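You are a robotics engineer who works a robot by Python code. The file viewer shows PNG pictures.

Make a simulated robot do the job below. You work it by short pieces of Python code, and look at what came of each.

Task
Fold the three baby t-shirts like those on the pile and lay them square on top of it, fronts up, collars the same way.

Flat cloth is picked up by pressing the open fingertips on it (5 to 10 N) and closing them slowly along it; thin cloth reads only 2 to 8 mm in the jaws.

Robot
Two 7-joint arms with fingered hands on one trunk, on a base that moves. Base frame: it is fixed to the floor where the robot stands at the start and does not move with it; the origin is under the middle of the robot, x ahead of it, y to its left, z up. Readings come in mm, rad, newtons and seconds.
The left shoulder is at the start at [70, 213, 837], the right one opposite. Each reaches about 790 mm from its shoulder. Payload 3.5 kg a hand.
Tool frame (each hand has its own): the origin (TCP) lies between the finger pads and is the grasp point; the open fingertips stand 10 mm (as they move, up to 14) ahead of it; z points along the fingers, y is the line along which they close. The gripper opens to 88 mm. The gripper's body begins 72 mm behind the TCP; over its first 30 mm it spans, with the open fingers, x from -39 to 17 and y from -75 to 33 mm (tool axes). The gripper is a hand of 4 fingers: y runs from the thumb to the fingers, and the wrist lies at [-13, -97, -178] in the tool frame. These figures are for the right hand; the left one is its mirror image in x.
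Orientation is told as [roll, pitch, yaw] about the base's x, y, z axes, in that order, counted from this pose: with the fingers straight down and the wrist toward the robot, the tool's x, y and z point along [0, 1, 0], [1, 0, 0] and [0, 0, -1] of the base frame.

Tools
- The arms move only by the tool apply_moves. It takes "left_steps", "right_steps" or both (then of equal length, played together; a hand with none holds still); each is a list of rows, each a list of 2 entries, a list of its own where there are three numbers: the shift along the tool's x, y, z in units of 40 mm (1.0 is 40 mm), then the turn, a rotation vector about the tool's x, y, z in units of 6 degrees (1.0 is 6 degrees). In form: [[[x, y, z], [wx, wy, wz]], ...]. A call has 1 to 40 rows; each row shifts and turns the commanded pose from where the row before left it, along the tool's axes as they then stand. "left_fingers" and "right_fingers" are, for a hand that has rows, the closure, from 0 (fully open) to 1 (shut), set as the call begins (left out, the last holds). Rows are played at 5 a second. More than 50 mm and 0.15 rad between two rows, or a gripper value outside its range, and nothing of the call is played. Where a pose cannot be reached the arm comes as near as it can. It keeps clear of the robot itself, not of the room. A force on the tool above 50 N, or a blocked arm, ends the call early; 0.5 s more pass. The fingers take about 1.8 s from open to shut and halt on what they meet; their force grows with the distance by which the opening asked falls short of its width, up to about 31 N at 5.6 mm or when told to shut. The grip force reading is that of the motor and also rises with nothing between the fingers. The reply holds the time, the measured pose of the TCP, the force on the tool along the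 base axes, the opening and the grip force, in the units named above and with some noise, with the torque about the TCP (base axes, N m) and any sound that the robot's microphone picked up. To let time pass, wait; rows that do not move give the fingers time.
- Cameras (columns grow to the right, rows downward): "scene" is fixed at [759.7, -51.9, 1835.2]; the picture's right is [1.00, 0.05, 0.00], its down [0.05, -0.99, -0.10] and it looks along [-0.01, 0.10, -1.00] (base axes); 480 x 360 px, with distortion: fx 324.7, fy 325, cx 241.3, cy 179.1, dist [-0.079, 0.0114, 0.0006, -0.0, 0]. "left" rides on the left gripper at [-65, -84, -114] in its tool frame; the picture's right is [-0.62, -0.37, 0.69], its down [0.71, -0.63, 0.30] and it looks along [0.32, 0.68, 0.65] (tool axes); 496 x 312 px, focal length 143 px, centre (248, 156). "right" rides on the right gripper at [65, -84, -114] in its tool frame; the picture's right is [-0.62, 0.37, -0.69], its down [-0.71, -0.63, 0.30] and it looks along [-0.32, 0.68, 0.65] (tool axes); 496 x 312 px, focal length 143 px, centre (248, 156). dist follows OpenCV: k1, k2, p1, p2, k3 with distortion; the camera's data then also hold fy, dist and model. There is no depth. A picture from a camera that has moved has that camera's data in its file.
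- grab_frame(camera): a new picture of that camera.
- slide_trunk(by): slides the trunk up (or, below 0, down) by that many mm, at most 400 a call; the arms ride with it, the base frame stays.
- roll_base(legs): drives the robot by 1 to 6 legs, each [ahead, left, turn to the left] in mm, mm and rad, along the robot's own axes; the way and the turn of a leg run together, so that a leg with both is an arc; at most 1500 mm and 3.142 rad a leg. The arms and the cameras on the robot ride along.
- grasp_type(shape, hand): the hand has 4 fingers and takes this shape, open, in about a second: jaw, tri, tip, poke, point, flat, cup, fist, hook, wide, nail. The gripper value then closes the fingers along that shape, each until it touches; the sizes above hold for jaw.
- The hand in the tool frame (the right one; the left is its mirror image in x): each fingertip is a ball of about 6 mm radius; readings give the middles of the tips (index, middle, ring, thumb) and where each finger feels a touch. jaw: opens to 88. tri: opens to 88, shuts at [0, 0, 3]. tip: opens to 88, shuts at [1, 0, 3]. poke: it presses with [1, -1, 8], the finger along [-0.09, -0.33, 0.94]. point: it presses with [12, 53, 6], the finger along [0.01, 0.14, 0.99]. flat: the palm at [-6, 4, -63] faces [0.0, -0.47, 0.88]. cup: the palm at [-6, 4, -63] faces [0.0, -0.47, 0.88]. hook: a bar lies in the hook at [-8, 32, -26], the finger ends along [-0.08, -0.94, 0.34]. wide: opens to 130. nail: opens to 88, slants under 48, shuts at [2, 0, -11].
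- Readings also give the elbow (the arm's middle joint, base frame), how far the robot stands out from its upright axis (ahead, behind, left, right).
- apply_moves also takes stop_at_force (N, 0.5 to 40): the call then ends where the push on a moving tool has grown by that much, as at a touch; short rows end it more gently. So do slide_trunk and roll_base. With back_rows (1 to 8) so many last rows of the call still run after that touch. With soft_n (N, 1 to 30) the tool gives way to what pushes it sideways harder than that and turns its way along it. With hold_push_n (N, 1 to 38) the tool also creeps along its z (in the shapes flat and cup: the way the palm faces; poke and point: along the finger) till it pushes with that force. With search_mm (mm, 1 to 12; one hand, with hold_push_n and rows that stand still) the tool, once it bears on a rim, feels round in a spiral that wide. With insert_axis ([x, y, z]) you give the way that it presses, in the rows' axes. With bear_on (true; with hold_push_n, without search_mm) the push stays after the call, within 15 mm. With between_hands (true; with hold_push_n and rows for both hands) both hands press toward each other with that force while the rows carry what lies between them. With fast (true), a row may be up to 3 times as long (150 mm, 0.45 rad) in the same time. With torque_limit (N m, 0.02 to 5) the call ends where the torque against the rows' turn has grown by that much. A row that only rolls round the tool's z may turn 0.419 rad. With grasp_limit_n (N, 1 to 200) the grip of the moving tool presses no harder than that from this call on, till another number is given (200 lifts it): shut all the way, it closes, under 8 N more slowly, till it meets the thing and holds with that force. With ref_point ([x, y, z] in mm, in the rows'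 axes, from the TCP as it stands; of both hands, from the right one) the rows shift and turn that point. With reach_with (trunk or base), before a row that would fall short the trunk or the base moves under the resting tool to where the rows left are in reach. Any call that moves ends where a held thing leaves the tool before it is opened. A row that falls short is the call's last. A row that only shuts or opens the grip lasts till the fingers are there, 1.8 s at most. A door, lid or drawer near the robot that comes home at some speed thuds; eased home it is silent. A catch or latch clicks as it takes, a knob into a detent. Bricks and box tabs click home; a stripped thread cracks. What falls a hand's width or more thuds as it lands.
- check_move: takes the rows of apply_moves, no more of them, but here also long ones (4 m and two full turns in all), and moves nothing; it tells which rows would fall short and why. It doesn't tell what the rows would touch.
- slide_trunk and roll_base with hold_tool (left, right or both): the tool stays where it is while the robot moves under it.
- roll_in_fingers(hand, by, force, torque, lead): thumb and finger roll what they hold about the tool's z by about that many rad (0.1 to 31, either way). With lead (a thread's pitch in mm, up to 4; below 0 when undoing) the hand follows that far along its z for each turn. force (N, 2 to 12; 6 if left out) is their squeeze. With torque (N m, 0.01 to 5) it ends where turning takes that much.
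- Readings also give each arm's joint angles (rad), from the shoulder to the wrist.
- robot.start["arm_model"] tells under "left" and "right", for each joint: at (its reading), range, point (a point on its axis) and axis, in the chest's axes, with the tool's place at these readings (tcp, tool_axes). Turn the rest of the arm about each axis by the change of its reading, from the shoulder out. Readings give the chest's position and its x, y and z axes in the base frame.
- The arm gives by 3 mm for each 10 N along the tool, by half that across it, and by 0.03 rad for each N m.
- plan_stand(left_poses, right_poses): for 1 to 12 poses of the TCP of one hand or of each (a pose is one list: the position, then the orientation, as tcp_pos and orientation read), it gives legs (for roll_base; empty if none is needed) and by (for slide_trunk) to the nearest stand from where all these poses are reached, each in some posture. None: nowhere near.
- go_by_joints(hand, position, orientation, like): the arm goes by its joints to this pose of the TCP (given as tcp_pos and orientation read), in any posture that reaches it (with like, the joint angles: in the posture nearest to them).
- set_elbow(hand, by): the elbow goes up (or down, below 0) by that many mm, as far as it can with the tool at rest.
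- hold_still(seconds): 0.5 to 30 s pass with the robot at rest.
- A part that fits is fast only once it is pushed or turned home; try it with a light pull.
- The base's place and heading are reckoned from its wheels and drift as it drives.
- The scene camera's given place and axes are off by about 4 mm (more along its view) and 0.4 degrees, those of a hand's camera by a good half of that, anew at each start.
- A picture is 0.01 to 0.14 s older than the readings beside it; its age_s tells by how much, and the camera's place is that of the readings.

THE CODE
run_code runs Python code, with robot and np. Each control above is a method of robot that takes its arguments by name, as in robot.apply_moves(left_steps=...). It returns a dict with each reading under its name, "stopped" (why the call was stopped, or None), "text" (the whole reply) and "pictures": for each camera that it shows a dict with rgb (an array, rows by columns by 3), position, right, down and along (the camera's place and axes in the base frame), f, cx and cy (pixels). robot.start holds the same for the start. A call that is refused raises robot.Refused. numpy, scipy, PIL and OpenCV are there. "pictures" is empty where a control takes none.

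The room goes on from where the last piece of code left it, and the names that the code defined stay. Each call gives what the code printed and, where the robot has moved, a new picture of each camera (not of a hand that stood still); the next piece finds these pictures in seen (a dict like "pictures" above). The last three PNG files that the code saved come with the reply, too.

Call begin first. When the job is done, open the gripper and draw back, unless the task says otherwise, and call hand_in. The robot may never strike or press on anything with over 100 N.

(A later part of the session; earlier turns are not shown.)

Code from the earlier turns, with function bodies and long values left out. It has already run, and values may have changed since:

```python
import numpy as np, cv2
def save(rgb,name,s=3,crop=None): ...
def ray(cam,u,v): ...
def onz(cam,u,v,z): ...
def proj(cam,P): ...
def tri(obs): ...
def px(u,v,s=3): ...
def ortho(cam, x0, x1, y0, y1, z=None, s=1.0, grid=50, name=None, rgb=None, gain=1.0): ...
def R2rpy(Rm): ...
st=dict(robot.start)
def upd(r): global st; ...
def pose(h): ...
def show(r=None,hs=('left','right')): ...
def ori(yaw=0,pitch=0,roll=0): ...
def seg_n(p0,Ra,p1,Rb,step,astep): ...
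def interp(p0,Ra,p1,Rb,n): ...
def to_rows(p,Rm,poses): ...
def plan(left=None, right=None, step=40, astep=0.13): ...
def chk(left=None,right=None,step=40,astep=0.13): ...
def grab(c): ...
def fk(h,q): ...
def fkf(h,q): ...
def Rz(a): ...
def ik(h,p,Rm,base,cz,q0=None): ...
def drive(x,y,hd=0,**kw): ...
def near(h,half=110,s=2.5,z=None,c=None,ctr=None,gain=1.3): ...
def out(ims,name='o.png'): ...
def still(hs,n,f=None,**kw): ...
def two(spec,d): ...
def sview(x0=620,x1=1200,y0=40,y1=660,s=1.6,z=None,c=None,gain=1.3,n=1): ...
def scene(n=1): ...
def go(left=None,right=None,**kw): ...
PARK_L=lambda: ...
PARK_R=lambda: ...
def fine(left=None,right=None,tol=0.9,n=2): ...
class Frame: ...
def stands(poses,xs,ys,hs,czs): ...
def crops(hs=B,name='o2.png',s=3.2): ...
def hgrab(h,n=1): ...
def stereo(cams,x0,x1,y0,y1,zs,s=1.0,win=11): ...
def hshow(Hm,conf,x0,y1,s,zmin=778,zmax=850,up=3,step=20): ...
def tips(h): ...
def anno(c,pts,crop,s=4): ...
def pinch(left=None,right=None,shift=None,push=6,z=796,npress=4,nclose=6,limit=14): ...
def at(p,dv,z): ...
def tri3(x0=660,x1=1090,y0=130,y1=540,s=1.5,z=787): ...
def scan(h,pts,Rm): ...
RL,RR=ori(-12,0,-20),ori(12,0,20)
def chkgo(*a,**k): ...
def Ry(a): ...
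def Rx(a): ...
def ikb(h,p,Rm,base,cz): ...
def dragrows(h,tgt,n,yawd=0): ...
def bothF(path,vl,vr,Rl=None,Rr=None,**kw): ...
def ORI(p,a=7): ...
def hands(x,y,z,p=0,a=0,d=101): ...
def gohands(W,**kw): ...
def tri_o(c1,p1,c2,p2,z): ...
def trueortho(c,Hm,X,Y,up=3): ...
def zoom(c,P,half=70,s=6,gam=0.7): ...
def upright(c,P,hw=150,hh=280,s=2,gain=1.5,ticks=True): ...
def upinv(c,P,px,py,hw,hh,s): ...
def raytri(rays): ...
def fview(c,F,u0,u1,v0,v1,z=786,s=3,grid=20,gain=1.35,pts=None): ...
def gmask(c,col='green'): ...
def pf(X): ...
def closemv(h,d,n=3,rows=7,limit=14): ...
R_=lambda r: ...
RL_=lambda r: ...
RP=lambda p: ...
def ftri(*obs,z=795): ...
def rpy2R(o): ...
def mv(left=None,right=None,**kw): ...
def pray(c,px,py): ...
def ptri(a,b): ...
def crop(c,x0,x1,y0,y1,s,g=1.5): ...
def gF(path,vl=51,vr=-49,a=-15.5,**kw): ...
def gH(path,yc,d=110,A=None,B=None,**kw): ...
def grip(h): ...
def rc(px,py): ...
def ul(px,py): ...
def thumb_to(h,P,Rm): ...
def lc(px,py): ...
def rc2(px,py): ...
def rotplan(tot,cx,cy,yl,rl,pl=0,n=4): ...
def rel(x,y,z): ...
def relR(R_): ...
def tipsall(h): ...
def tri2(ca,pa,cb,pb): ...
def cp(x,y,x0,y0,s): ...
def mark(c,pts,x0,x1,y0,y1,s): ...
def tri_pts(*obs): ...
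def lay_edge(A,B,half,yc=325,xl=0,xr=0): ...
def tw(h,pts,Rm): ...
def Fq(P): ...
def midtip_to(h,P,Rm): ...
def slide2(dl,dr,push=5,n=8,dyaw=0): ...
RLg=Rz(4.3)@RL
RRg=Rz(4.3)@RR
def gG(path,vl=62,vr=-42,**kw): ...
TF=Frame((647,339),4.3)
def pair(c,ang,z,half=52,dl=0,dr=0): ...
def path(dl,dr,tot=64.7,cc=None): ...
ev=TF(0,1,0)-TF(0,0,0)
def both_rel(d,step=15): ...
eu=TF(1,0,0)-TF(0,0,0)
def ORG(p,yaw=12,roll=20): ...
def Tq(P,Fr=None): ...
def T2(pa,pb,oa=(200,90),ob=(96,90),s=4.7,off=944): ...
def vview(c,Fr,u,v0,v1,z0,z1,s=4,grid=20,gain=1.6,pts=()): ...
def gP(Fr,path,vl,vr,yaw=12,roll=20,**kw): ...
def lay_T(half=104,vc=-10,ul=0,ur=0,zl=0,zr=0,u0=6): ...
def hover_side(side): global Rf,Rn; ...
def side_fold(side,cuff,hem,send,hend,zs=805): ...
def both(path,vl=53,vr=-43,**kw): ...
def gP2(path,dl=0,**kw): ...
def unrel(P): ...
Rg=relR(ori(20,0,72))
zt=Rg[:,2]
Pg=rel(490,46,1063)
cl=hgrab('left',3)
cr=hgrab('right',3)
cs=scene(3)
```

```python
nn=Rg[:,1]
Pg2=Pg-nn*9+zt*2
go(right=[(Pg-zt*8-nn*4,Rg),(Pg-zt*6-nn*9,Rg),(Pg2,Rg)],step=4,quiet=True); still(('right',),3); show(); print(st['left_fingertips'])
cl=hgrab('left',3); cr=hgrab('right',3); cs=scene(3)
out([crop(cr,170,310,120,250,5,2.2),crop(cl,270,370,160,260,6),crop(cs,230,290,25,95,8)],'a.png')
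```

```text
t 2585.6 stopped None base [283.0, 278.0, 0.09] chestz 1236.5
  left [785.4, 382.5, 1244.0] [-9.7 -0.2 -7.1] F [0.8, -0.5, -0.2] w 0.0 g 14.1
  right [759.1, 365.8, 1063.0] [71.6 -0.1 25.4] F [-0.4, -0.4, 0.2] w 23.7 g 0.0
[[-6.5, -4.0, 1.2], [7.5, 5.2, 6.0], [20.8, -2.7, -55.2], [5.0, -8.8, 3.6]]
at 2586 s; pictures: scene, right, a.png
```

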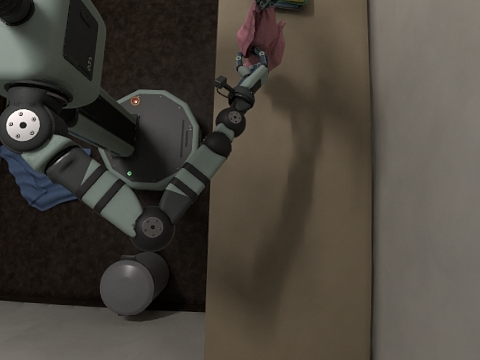

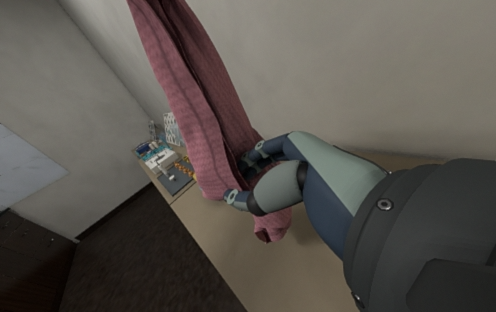

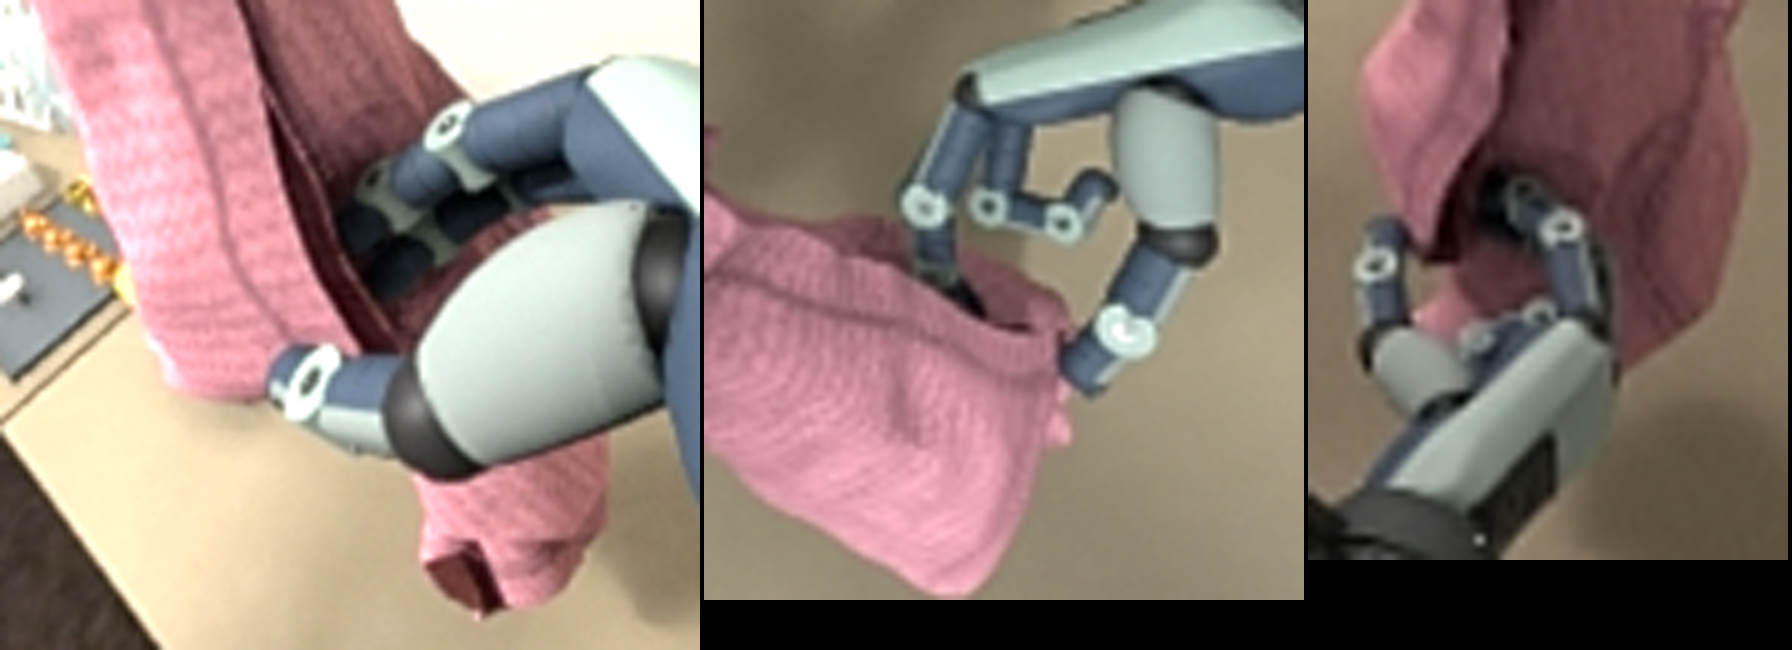

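```python
Pg3=Pg2+zt*5-nn*2
go(right=[(Pg3,Rg)],step=3,quiet=True)
still(('right',),6,f=1.0,grasp_limit_n=14); show(hs=('right',)); print(st['right_fingertips'])
go(right=[(rel(470,0,1075),relR(ori(16,0,68))),(rel(475,-40,1100),relR(ori(12,0,60)))],step=10,quiet=True); show(); print(st['left_fingertips'],st['right_fingertips'])
cl=hgrab('left',3); cr=hgrab('right',3)
out([crop(cr,100,330,60,280,3.6,1.8),crop(cl,220,400,120,290,4.6)],'a.png')
```

```text
t 2588.9 stopped None base [283.0, 278.0, 0.09] chestz 1236.5
  right [752.8, 368.9, 1060.0] [72.  -0.1 25.2] F [-0.3, -0.2, -0.2] w 0.3 g 14.3
[[10.3, 0.6, 3.4], [-7.4, -0.6, 2.4], [-20.4, -5.8, -49.1], [1.2, -6.0, 2.8]]
t 2591.7 stopped None base [283.0, 278.0, 0.09] chestz 1238.1
  left [787.2, 382.1, 1244.4] [-9.7 -0.2 -7.1] F [-0.1, 0.2, 0.0] w 0.0 g 13.9
  right [759.1, 280.0, 1100.4] [60.3  0.  16.9] F [0.2, 0.2, 0.4] w 0.3 g 13.9
[[-6.5, -4.0, 1.2], [7.5, 5.2, 6.0], [20.8, -2.7, -55.2], [5.0, -8.8, 3.6]] [[10.3, 0.6, 3.4], [-9.0, -0.9, 3.2], [-20.9, -3.7, -54.3], [1.2, -6.0, 2.8]]
at 2592 s; pictures: scene, right, a.png
```

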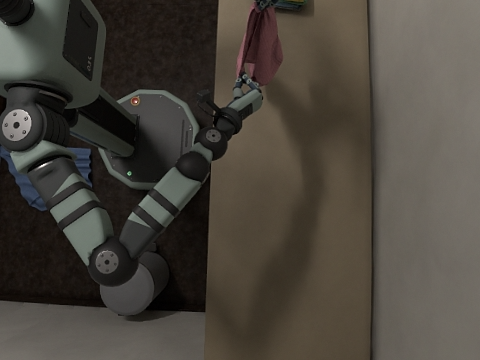

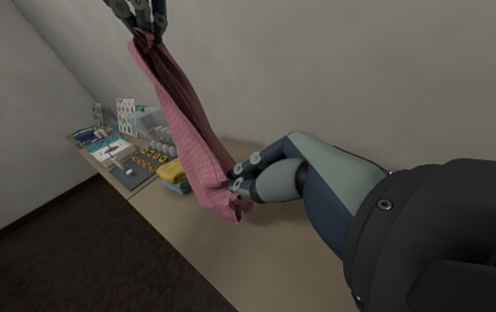

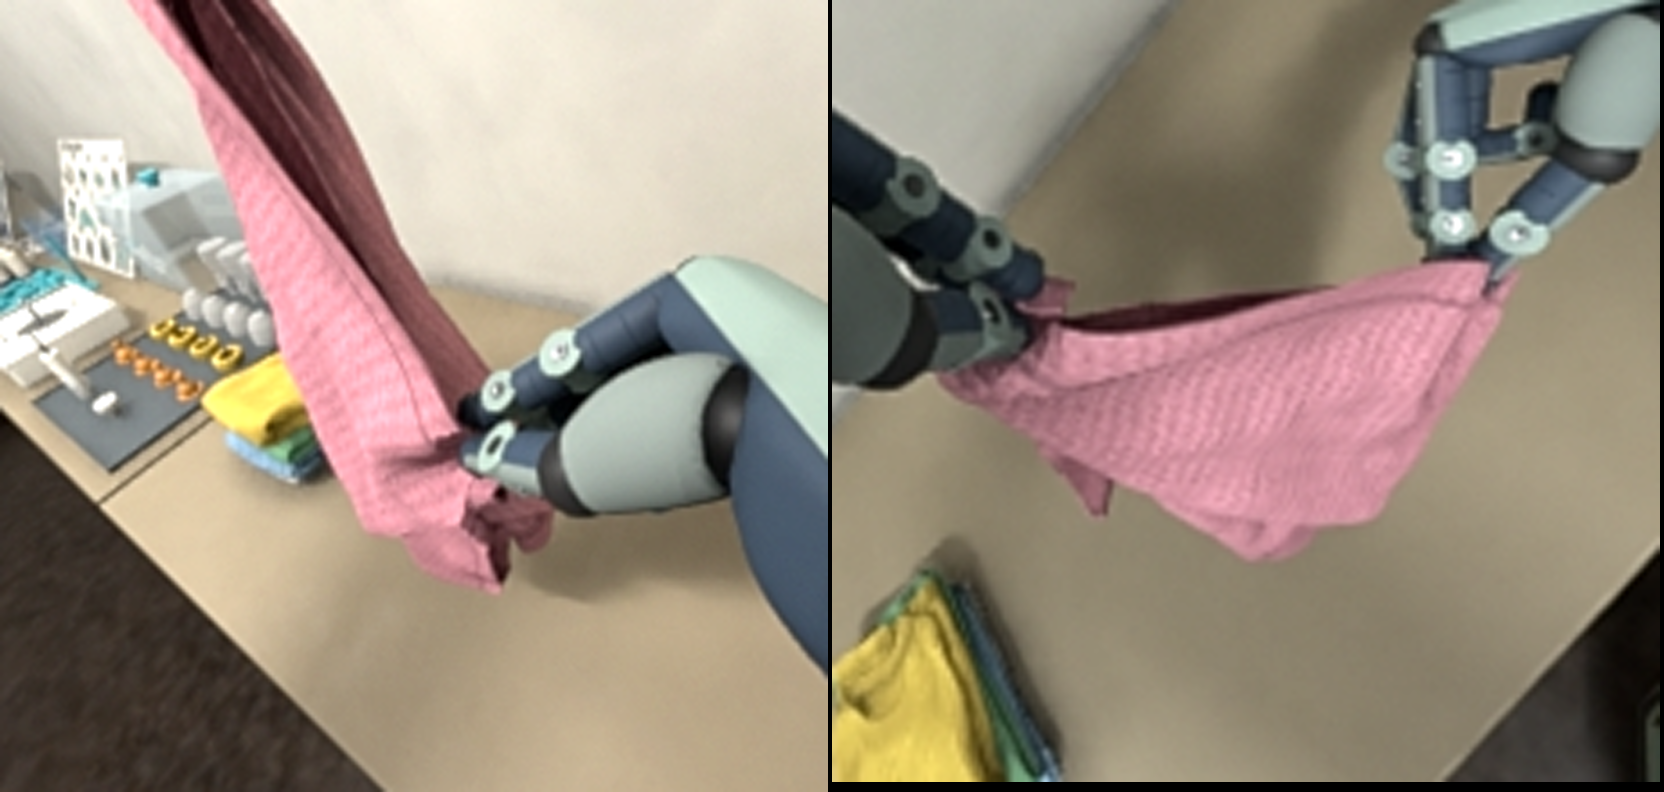

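```python
go(left=[(rel(495,72,1238),relR(ori(-12,0,-14))),(rel(480,88,1220),relR(RL)),(rel(470,92,1205),relR(RL))],
   right=[(rel(472,-70,1135),relR(ori(12,0,48))),(rel(470,-88,1175),relR(ori(12,0,32))),(rel(470,-92,1205),relR(RR))],step=12,quiet=True)
still(('left','right'),5); show(); print(st['left_fingertips'],st['right_fingertips'])
cl=hgrab('left',3); cr=hgrab('right',3); cs=scene(3)
out([crop(cr,100,300,50,270,4,1.8),crop(cl,220,400,60,290,4)],'a.png')
out([crop(cs,200,320,0,130,7)],'b.png')
```

```text
t 2597.3 stopped None base [283.0, 278.0, 0.09] chestz 1238.4
  left [741.8, 412.1, 1205.2] [-20.3   0.2  -6.6] F [0.9, -1.1, 0.2] w 0.0 g 14.3
  right [759.7, 229.0, 1206.3] [19.8  0.3 17.5] F [0.1, 1.4, -0.9] w 0.3 g 13.9
[[-6.5, -4.0, 1.2], [7.5, 5.2, 6.0], [20.8, -2.7, -55.2], [5.0, -8.8, 3.6]] [[10.3, 0.6, 3.4], [-8.5, -1.4, 2.4], [-20.9, -3.7, -54.3], [1.2, -6.0, 2.8]]
at 2597 s; pictures: scene, right, left, a.png, b.png
```

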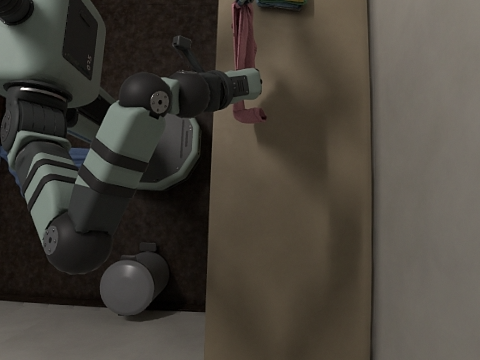

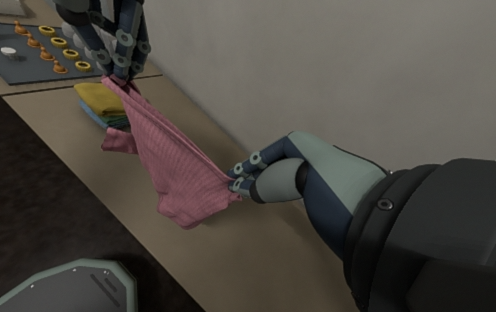

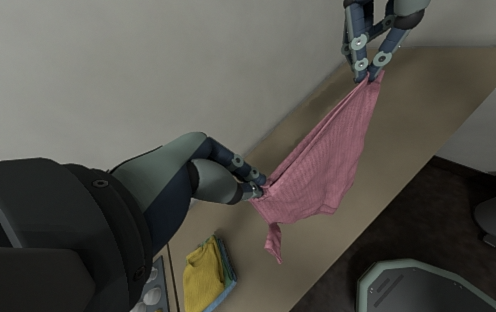

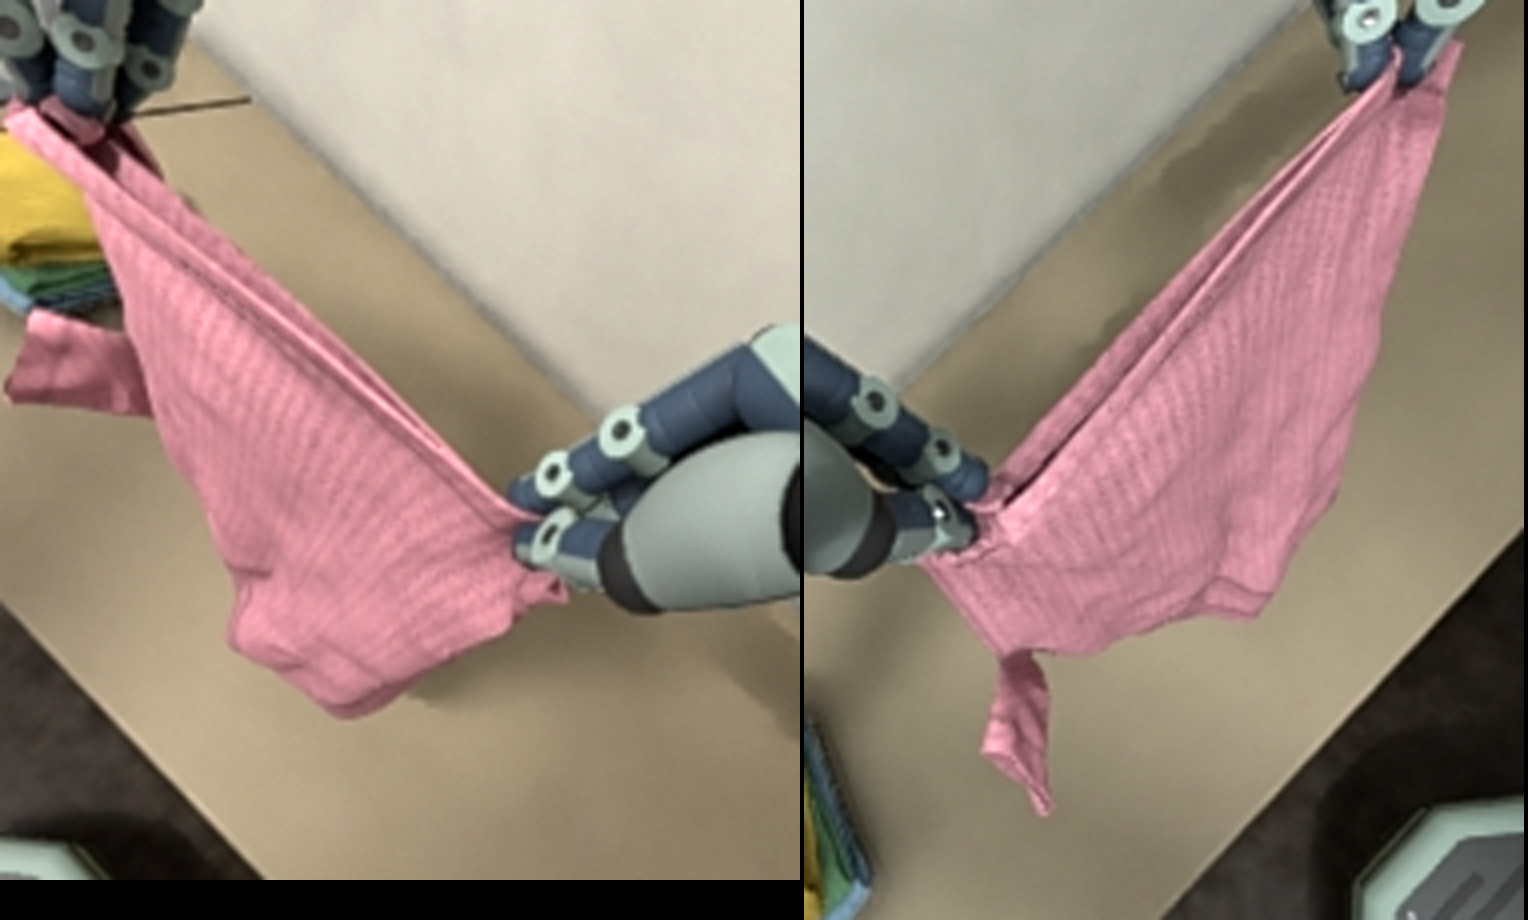

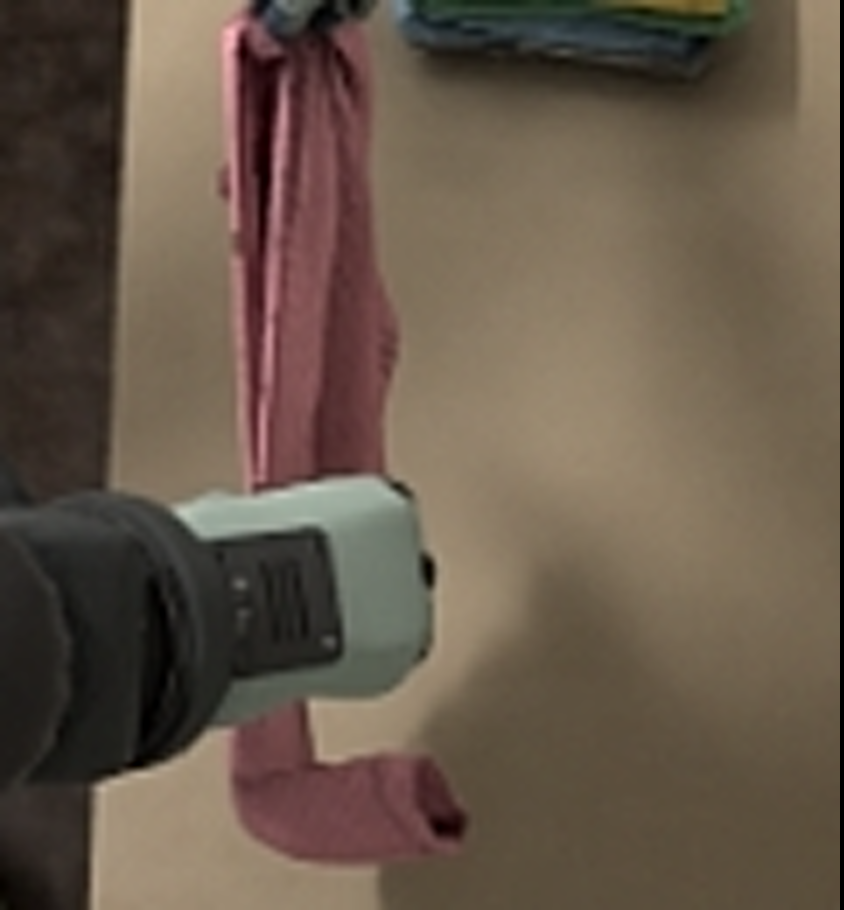

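```python
go(left=[(rel(520,91,1205),relR(Ry(-40)@RL))],right=[(rel(520,-91,1205),relR(Ry(-40)@RR))],step=14,quiet=True)
still(('left','right'),6); show(); print(st['left_fingertips'],st['right_fingertips'])
cl=hgrab('left',4); cr=hgrab('right',4)
uu=Tq(pose('left')[0],TF)[0]; print(uu,Tq(pose('left')[0],TF))
out([vview(cl,TF,uu,-240,160,800,1220,s=2,gain=1.9),vview(cr,TF,uu,-240,160,800,1220,s=2,gain=1.9)],'a.png')
```

```text
t 2600.4 stopped None base [283.0, 278.0, 0.09] chestz 1235.4
  left [792.9, 415.2, 1204.7] [-10.  -38.9 -10.6] F [-0.5, -0.9, -0.6] w 0.0 g 14.1
  right [809.8, 235.6, 1204.8] [  9.9 -39.1  20.5] F [0.4, 0.8, 0.2] w 0.3 g 14.1
[[-6.5, -4.0, 1.2], [8.0, 5.9, 5.3], [20.8, -2.7, -55.2], [4.0, -8.7, 2.8]] [[10.3, 0.6, 3.4], [-8.5, -1.4, 2.4], [-20.9, -3.7, -54.3], [1.2, -6.0, 2.8]]
151.2 [ 151.2   65.  1204.7]
at 2601 s; pictures: scene, right, left, a.png
```

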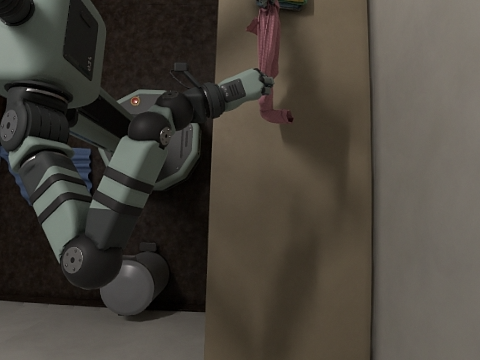

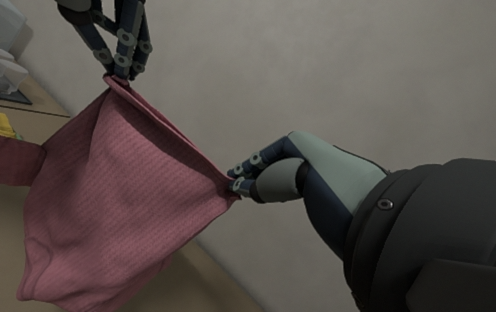

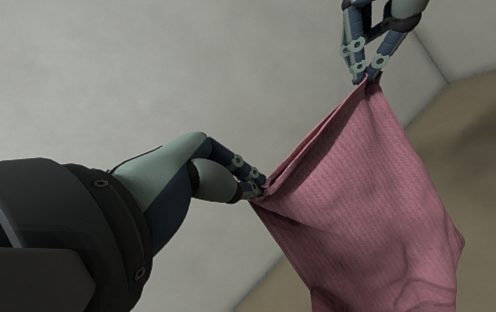

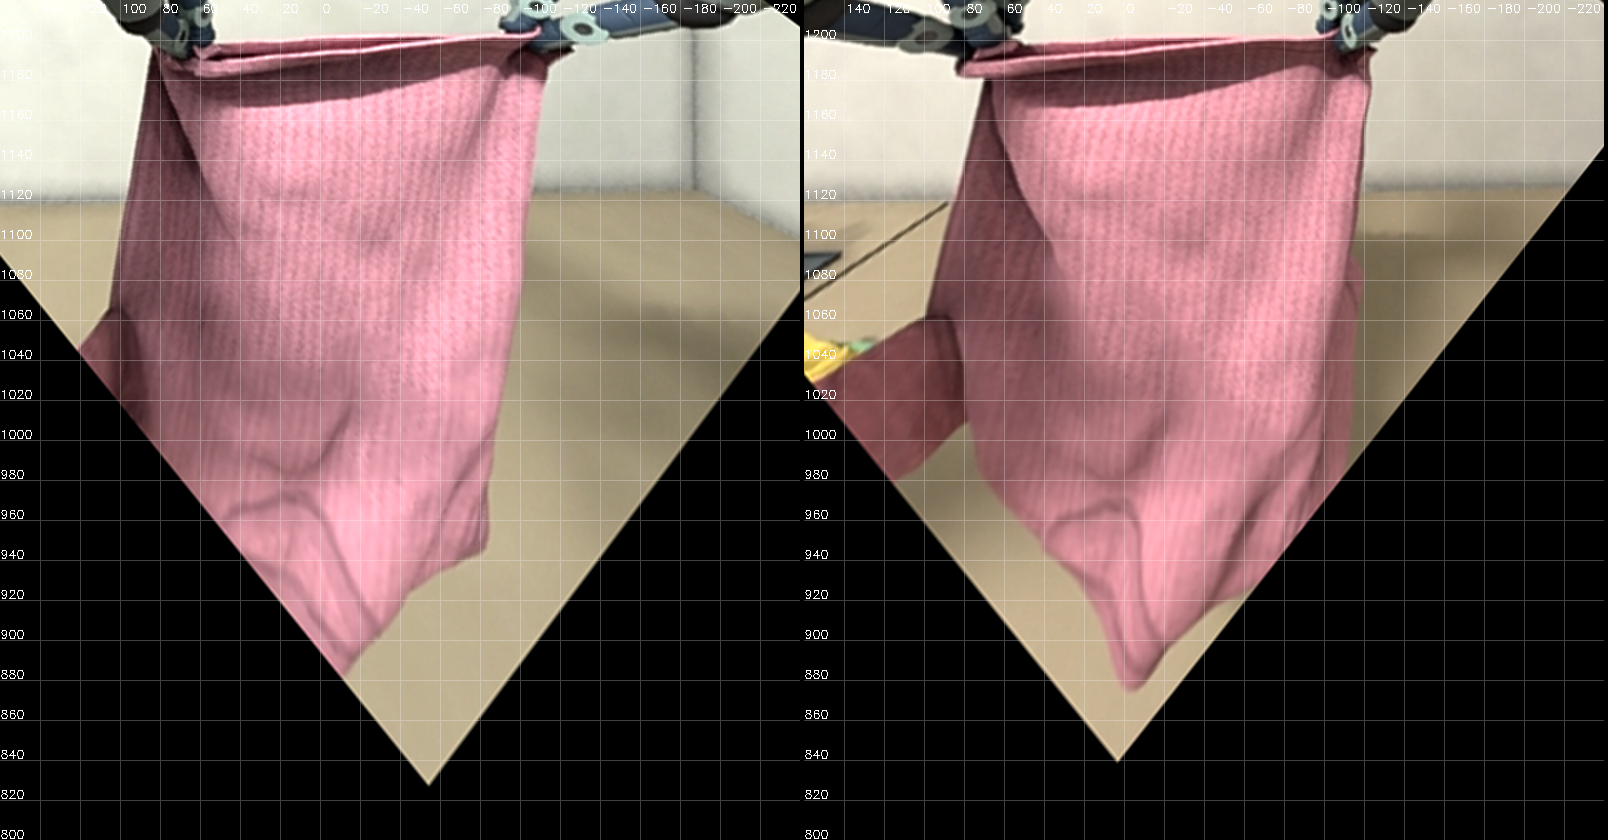

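```python
go(left=[(rel(437,91,1200),relR(RL))],right=[(rel(437,-91,1208),relR(RR))],step=16,quiet=True)
lay_T(half=91,vc=-10,ul=-6,ur=3,zl=-5,zr=3); print(st['left_fingertips'],st['right_fingertips'])
cl=hgrab('left',3); cr=hgrab('right',3); cs=scene(3)
out([fview(cs,TF,-40,400,-280,240,z=785,s=1.7),fview(cl,TF,-40,400,-280,240,z=785,s=1.7)],'a.png')
```

```text
base [183.0, 293.1, 0.094] None
base [357.3, 303.6, 0.095] None
t 2613.0 stopped None base [357.3, 303.6, 0.095] chestz 1038.4
  left [951.1, 445.1, 829.3] [-19.8   0.1  -7.5] F [-0.4, -1.4, -0.1] w 0.0 g 13.7
  right [973.1, 265.0, 833.0] [19.8 -0.1 16.4] F [0.2, 1.8, -0.4] w 0.3 g 14.1
[[-6.0, -5.5, 0.4], [8.0, 5.9, 5.3], [20.8, -2.7, -55.2], [4.2, -6.6, 3.8]] [[10.3, 0.6, 3.4], [-8.5, -1.4, 2.4], [-20.9, -3.7, -54.3], [1.2, -6.0, 2.8]]
at 2613 s; pictures: scene, right, left, a.png
```

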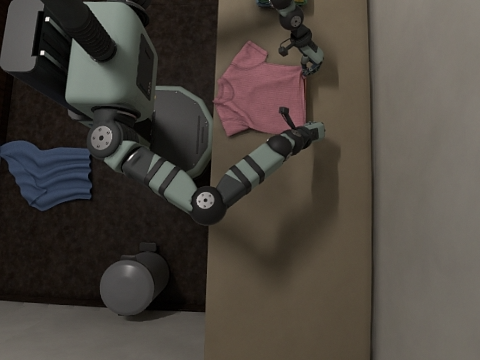

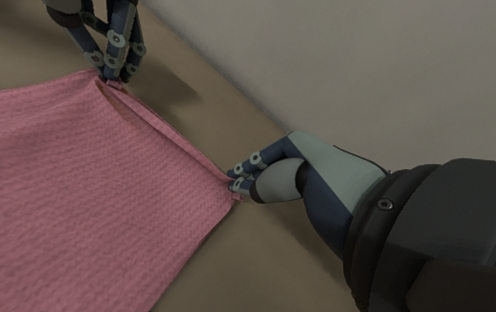

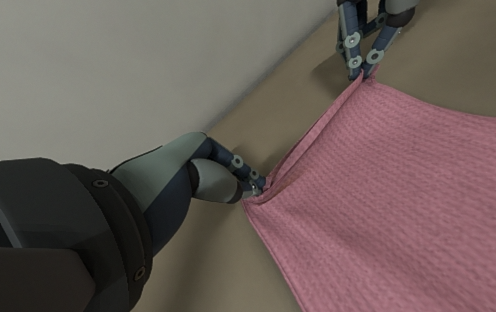

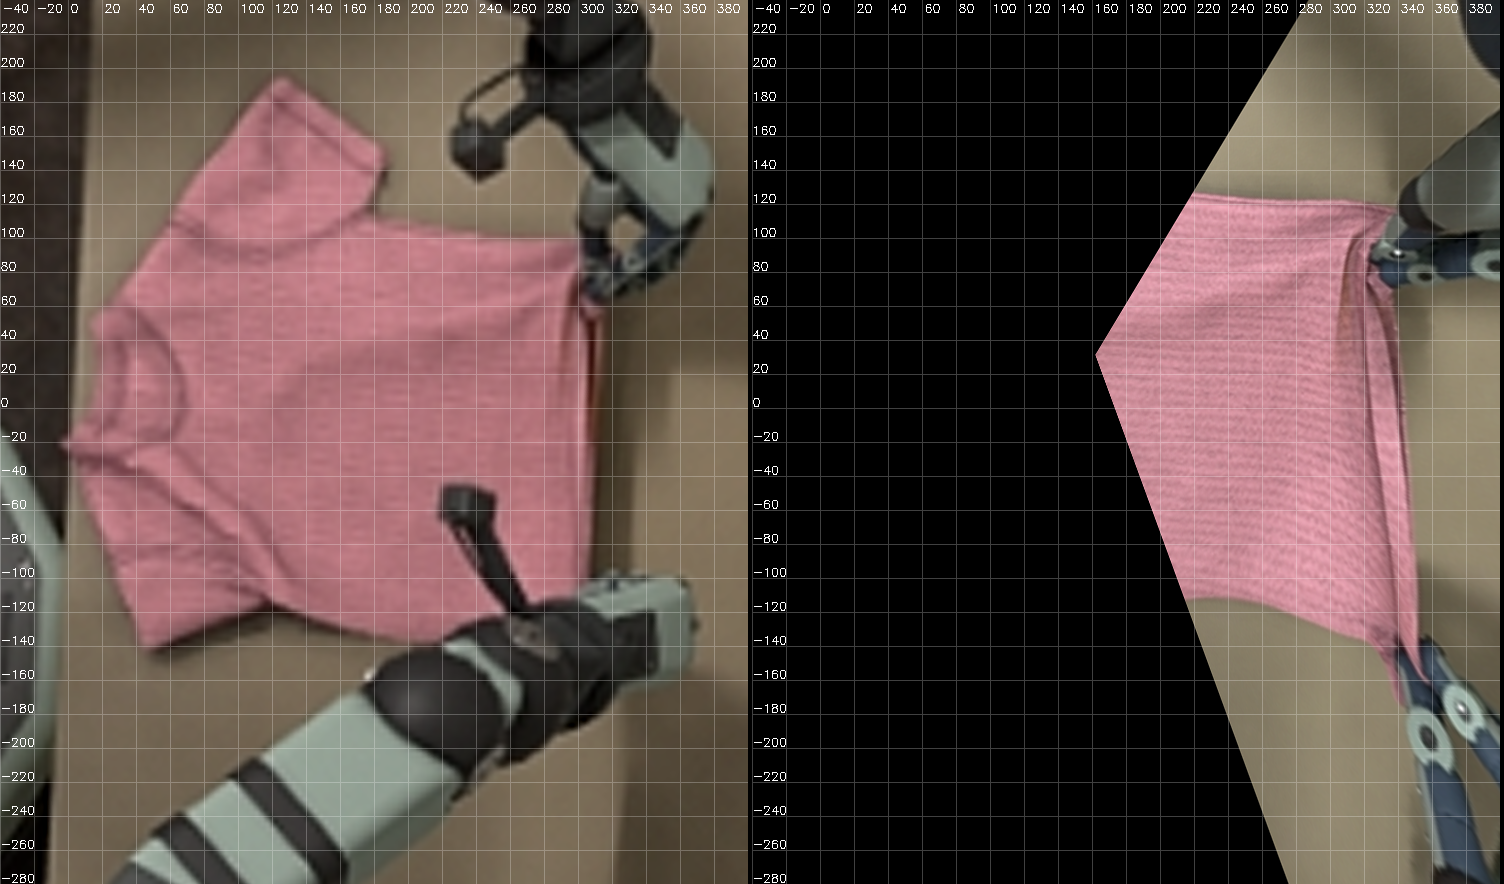

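```python
print(Tq(pose('left')[0],TF),Tq(pose('right')[0],TF))
go(left=[(TF(326,90,818),RLg),(TF(338,95,803),RLg)],right=[(TF(348,-88,820),RRg),(TF(366,-82,803),RRg)],step=8,quiet=True); show()
still(('left','right'),5,f=0.6); show()
try:
    go(left=[(TF(342,100,830),RLg),(TF(300,120,900),RLg)],right=[(TF(370,-88,830),RRg),(TF(300,-120,900),RRg)],step=14,quiet=True)
except RuntimeError as e:
    print(e); go(left=[(TF(300,120,900),RLg)],right=[(TF(300,-120,900),RRg)],step=14,quiet=True)
upd(robot.grasp_type(shape='tip',hand='left')); upd(robot.grasp_type(shape='tip',hand='right'))
go(left=[(TF(330,200,920),RLg)],right=[(TF(200,-230,920),RRg)],step=25,quiet=True,lf=0.66,rf=0.66); show()
cl=hgrab('left',3); cr=hgrab('right',3); cs=scene(3)
out([fview(cs,TF,-20,420,-260,260,z=785,s=1.7),fview(cr,TF,-20,420,-260,260,z=785,s=1.7)],'a.png')
out([fview(cl,TF,180,420,-160,160,z=785,s=2.5),fview(cr,TF,0,260,-200,80,z=785,s=3)],'b.png')
```

```text
[311.2  83.  829.3] [319.6 -98.2 833. ]
t 2615.7 stopped None base [357.4, 303.6, 0.095] chestz 1038.7
  left [979.0, 459.5, 802.0] [-19.8   0.2  -7.5] F [0.3, -0.5, 1.5] w 0.0 g 14.3
  right [1020.2, 285.8, 800.4] [19.8  0.1 16.3] F [-0.5, 0.6, -0.4] w 0.3 g 13.7
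t 2617.6 stopped None base [357.4, 303.7, 0.095] chestz 1038.6
  left [978.9, 459.7, 801.6] [-19.8   0.3  -7.6] F [1.0, -0.3, -0.9] w 34.5 g 0.2
  right [1020.4, 285.9, 800.6] [19.8  0.1 16.3] F [0.2, -1.1, -0.5] w 35.1 g 0.0
t 2624.6 stopped None base [357.4, 303.7, 0.095] chestz 1038.8
  left [960.2, 566.0, 920.2] [-20.1  -0.1  -7.5] F [0.2, -0.9, 0.1] w 29.8 g 0.1
  right [861.4, 125.9, 918.2] [19.9  0.  16.3] F [0.4, -0.7, 0.0] w 30.3 g 0.1
at 2625 s; pictures: scene, right, left, a.png, b.png
```

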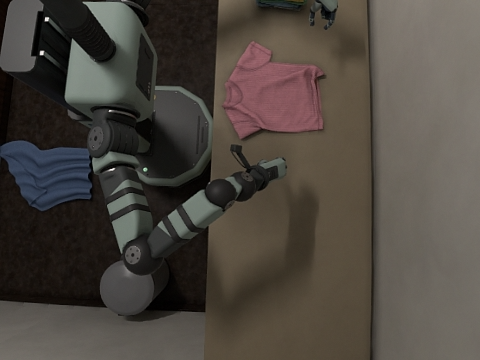

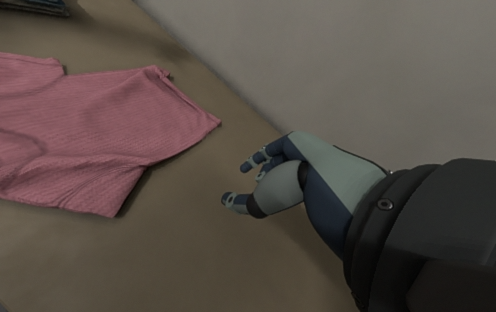

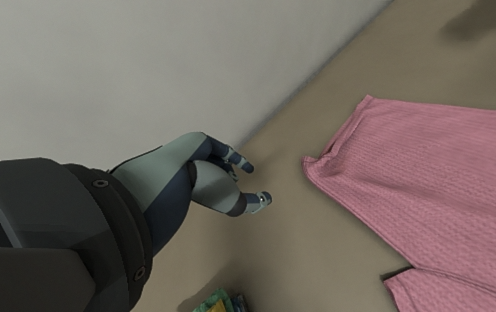

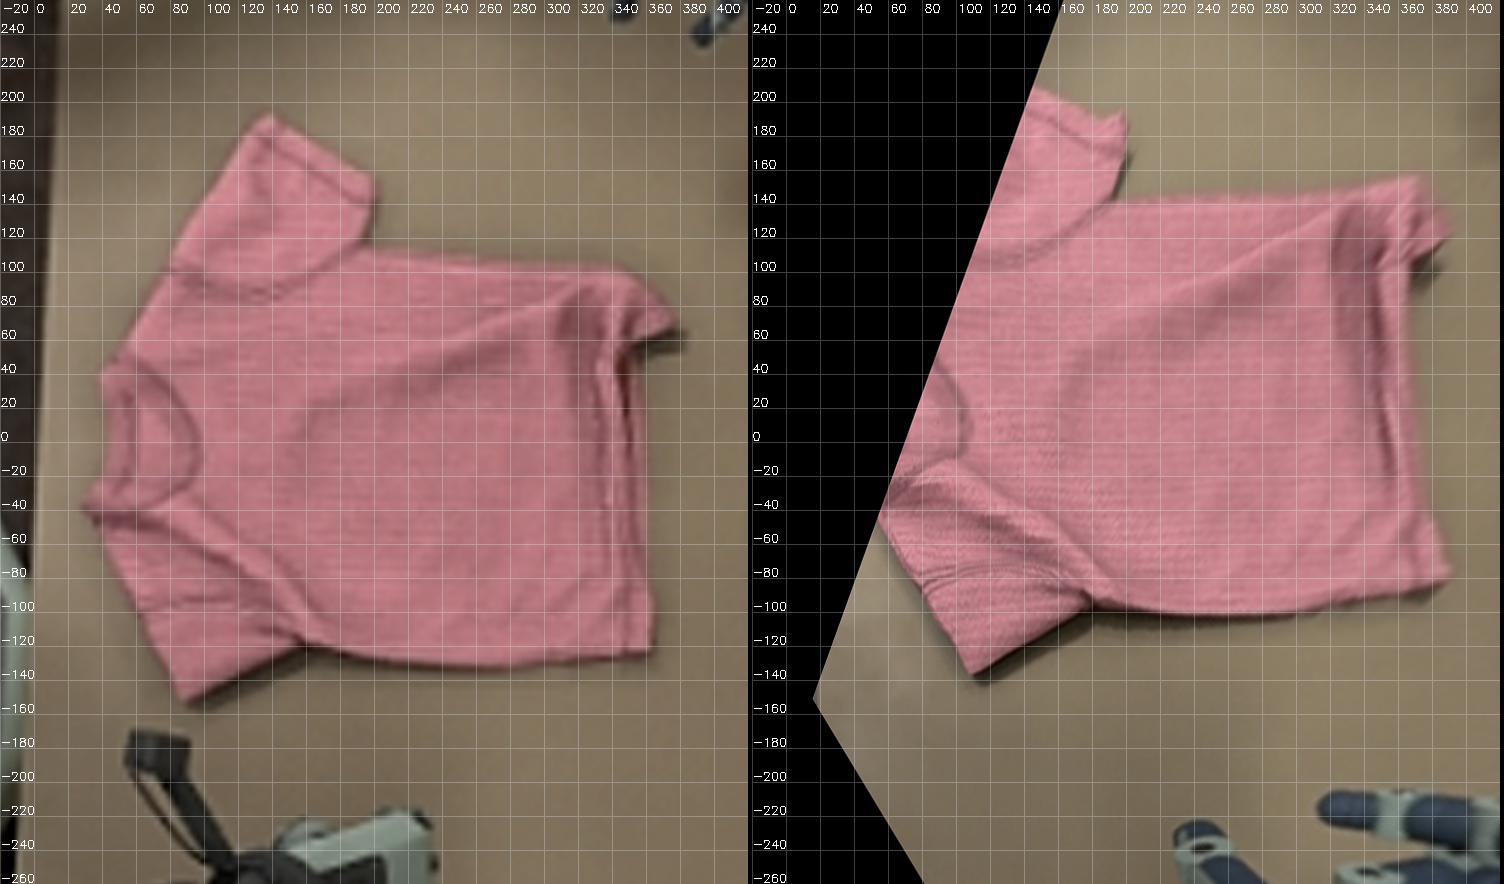

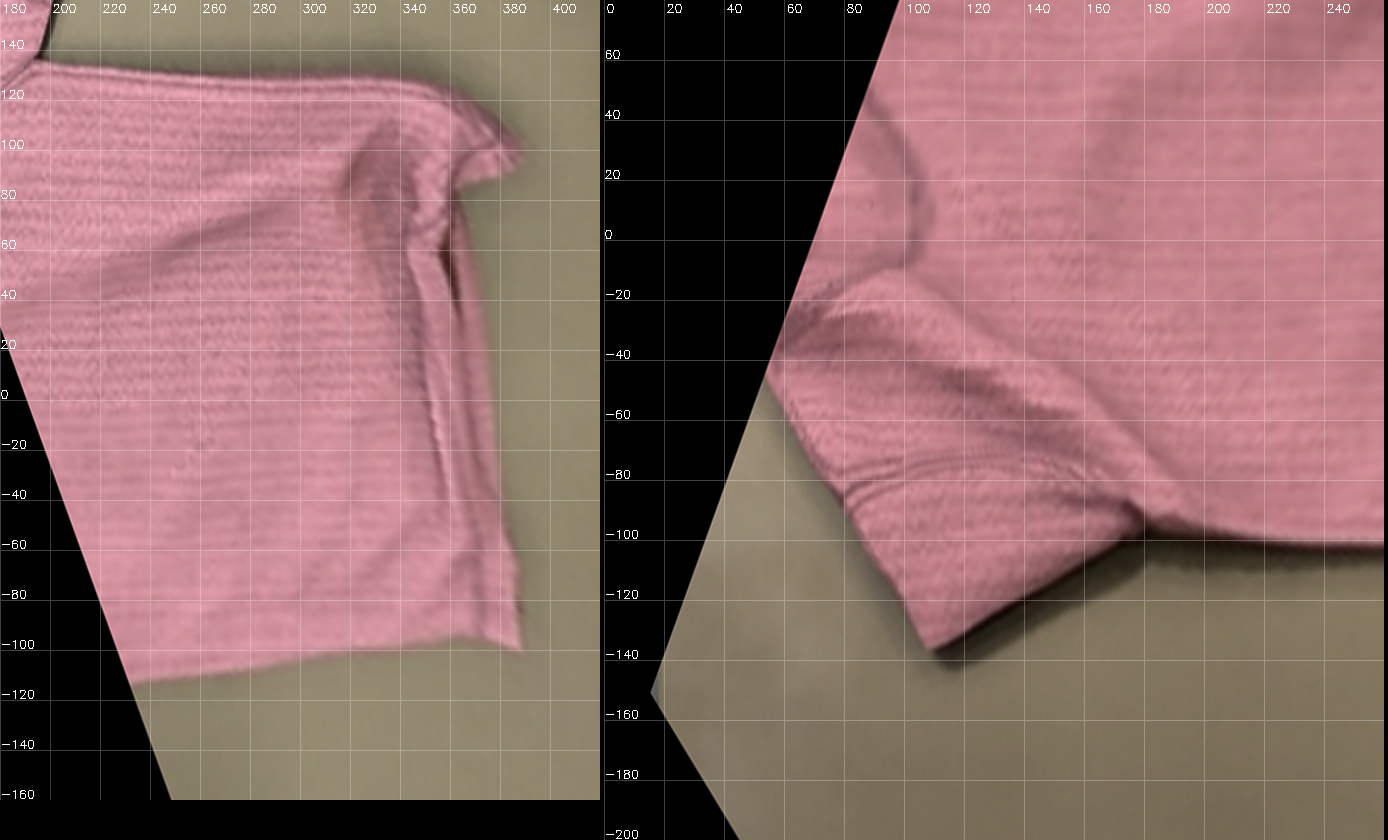

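```python
_scene0=scene
SC=TF(190,0,0); SD=eu*10+ev*22; STH=4.3
def scene(n=1):
    c=_scene0(n); Rm=Rz(STH)
    c['position']=Rm@(np.array(c['position'])-SC)+SC+SD
    for k in ('right','down','along'): c[k]=Rm@np.array(c[k])
    return c
go(left=[(TF(365,110,860),ori(4,0,-10))],right=[(TF(125,-120,860),ori(30,0,8))],step=25,quiet=True); still(('left','right'),2); show()
cl=hgrab('left',3); cr=hgrab('right',3); cs=scene(3)
out([fview(cl,TF,240,420,-120,160,z=785,s=3.2),fview(cr,TF,20,260,-180,100,z=785,s=3.2)],'a.png')
out([fview(cs,TF,0,420,-200,240,z=785,s=2),crop(cl,190,330,110,260,5.5)],'b.png')
```

```text
t 2627.3 stopped None base [357.4, 303.6, 0.095] chestz 1039.8
  left [1003.3, 475.0, 860.8] [-9.9  0.2  4. ] F [0.7, 0.5, 0.9] w 30.6 g 0.2
  right [782.3, 226.9, 859.9] [ 8.2  0.1 29.8] F [-0.4, 0.2, 0.0] w 30.5 g 0.0
at 2627 s; pictures: scene, right, left, a.png, b.png
```

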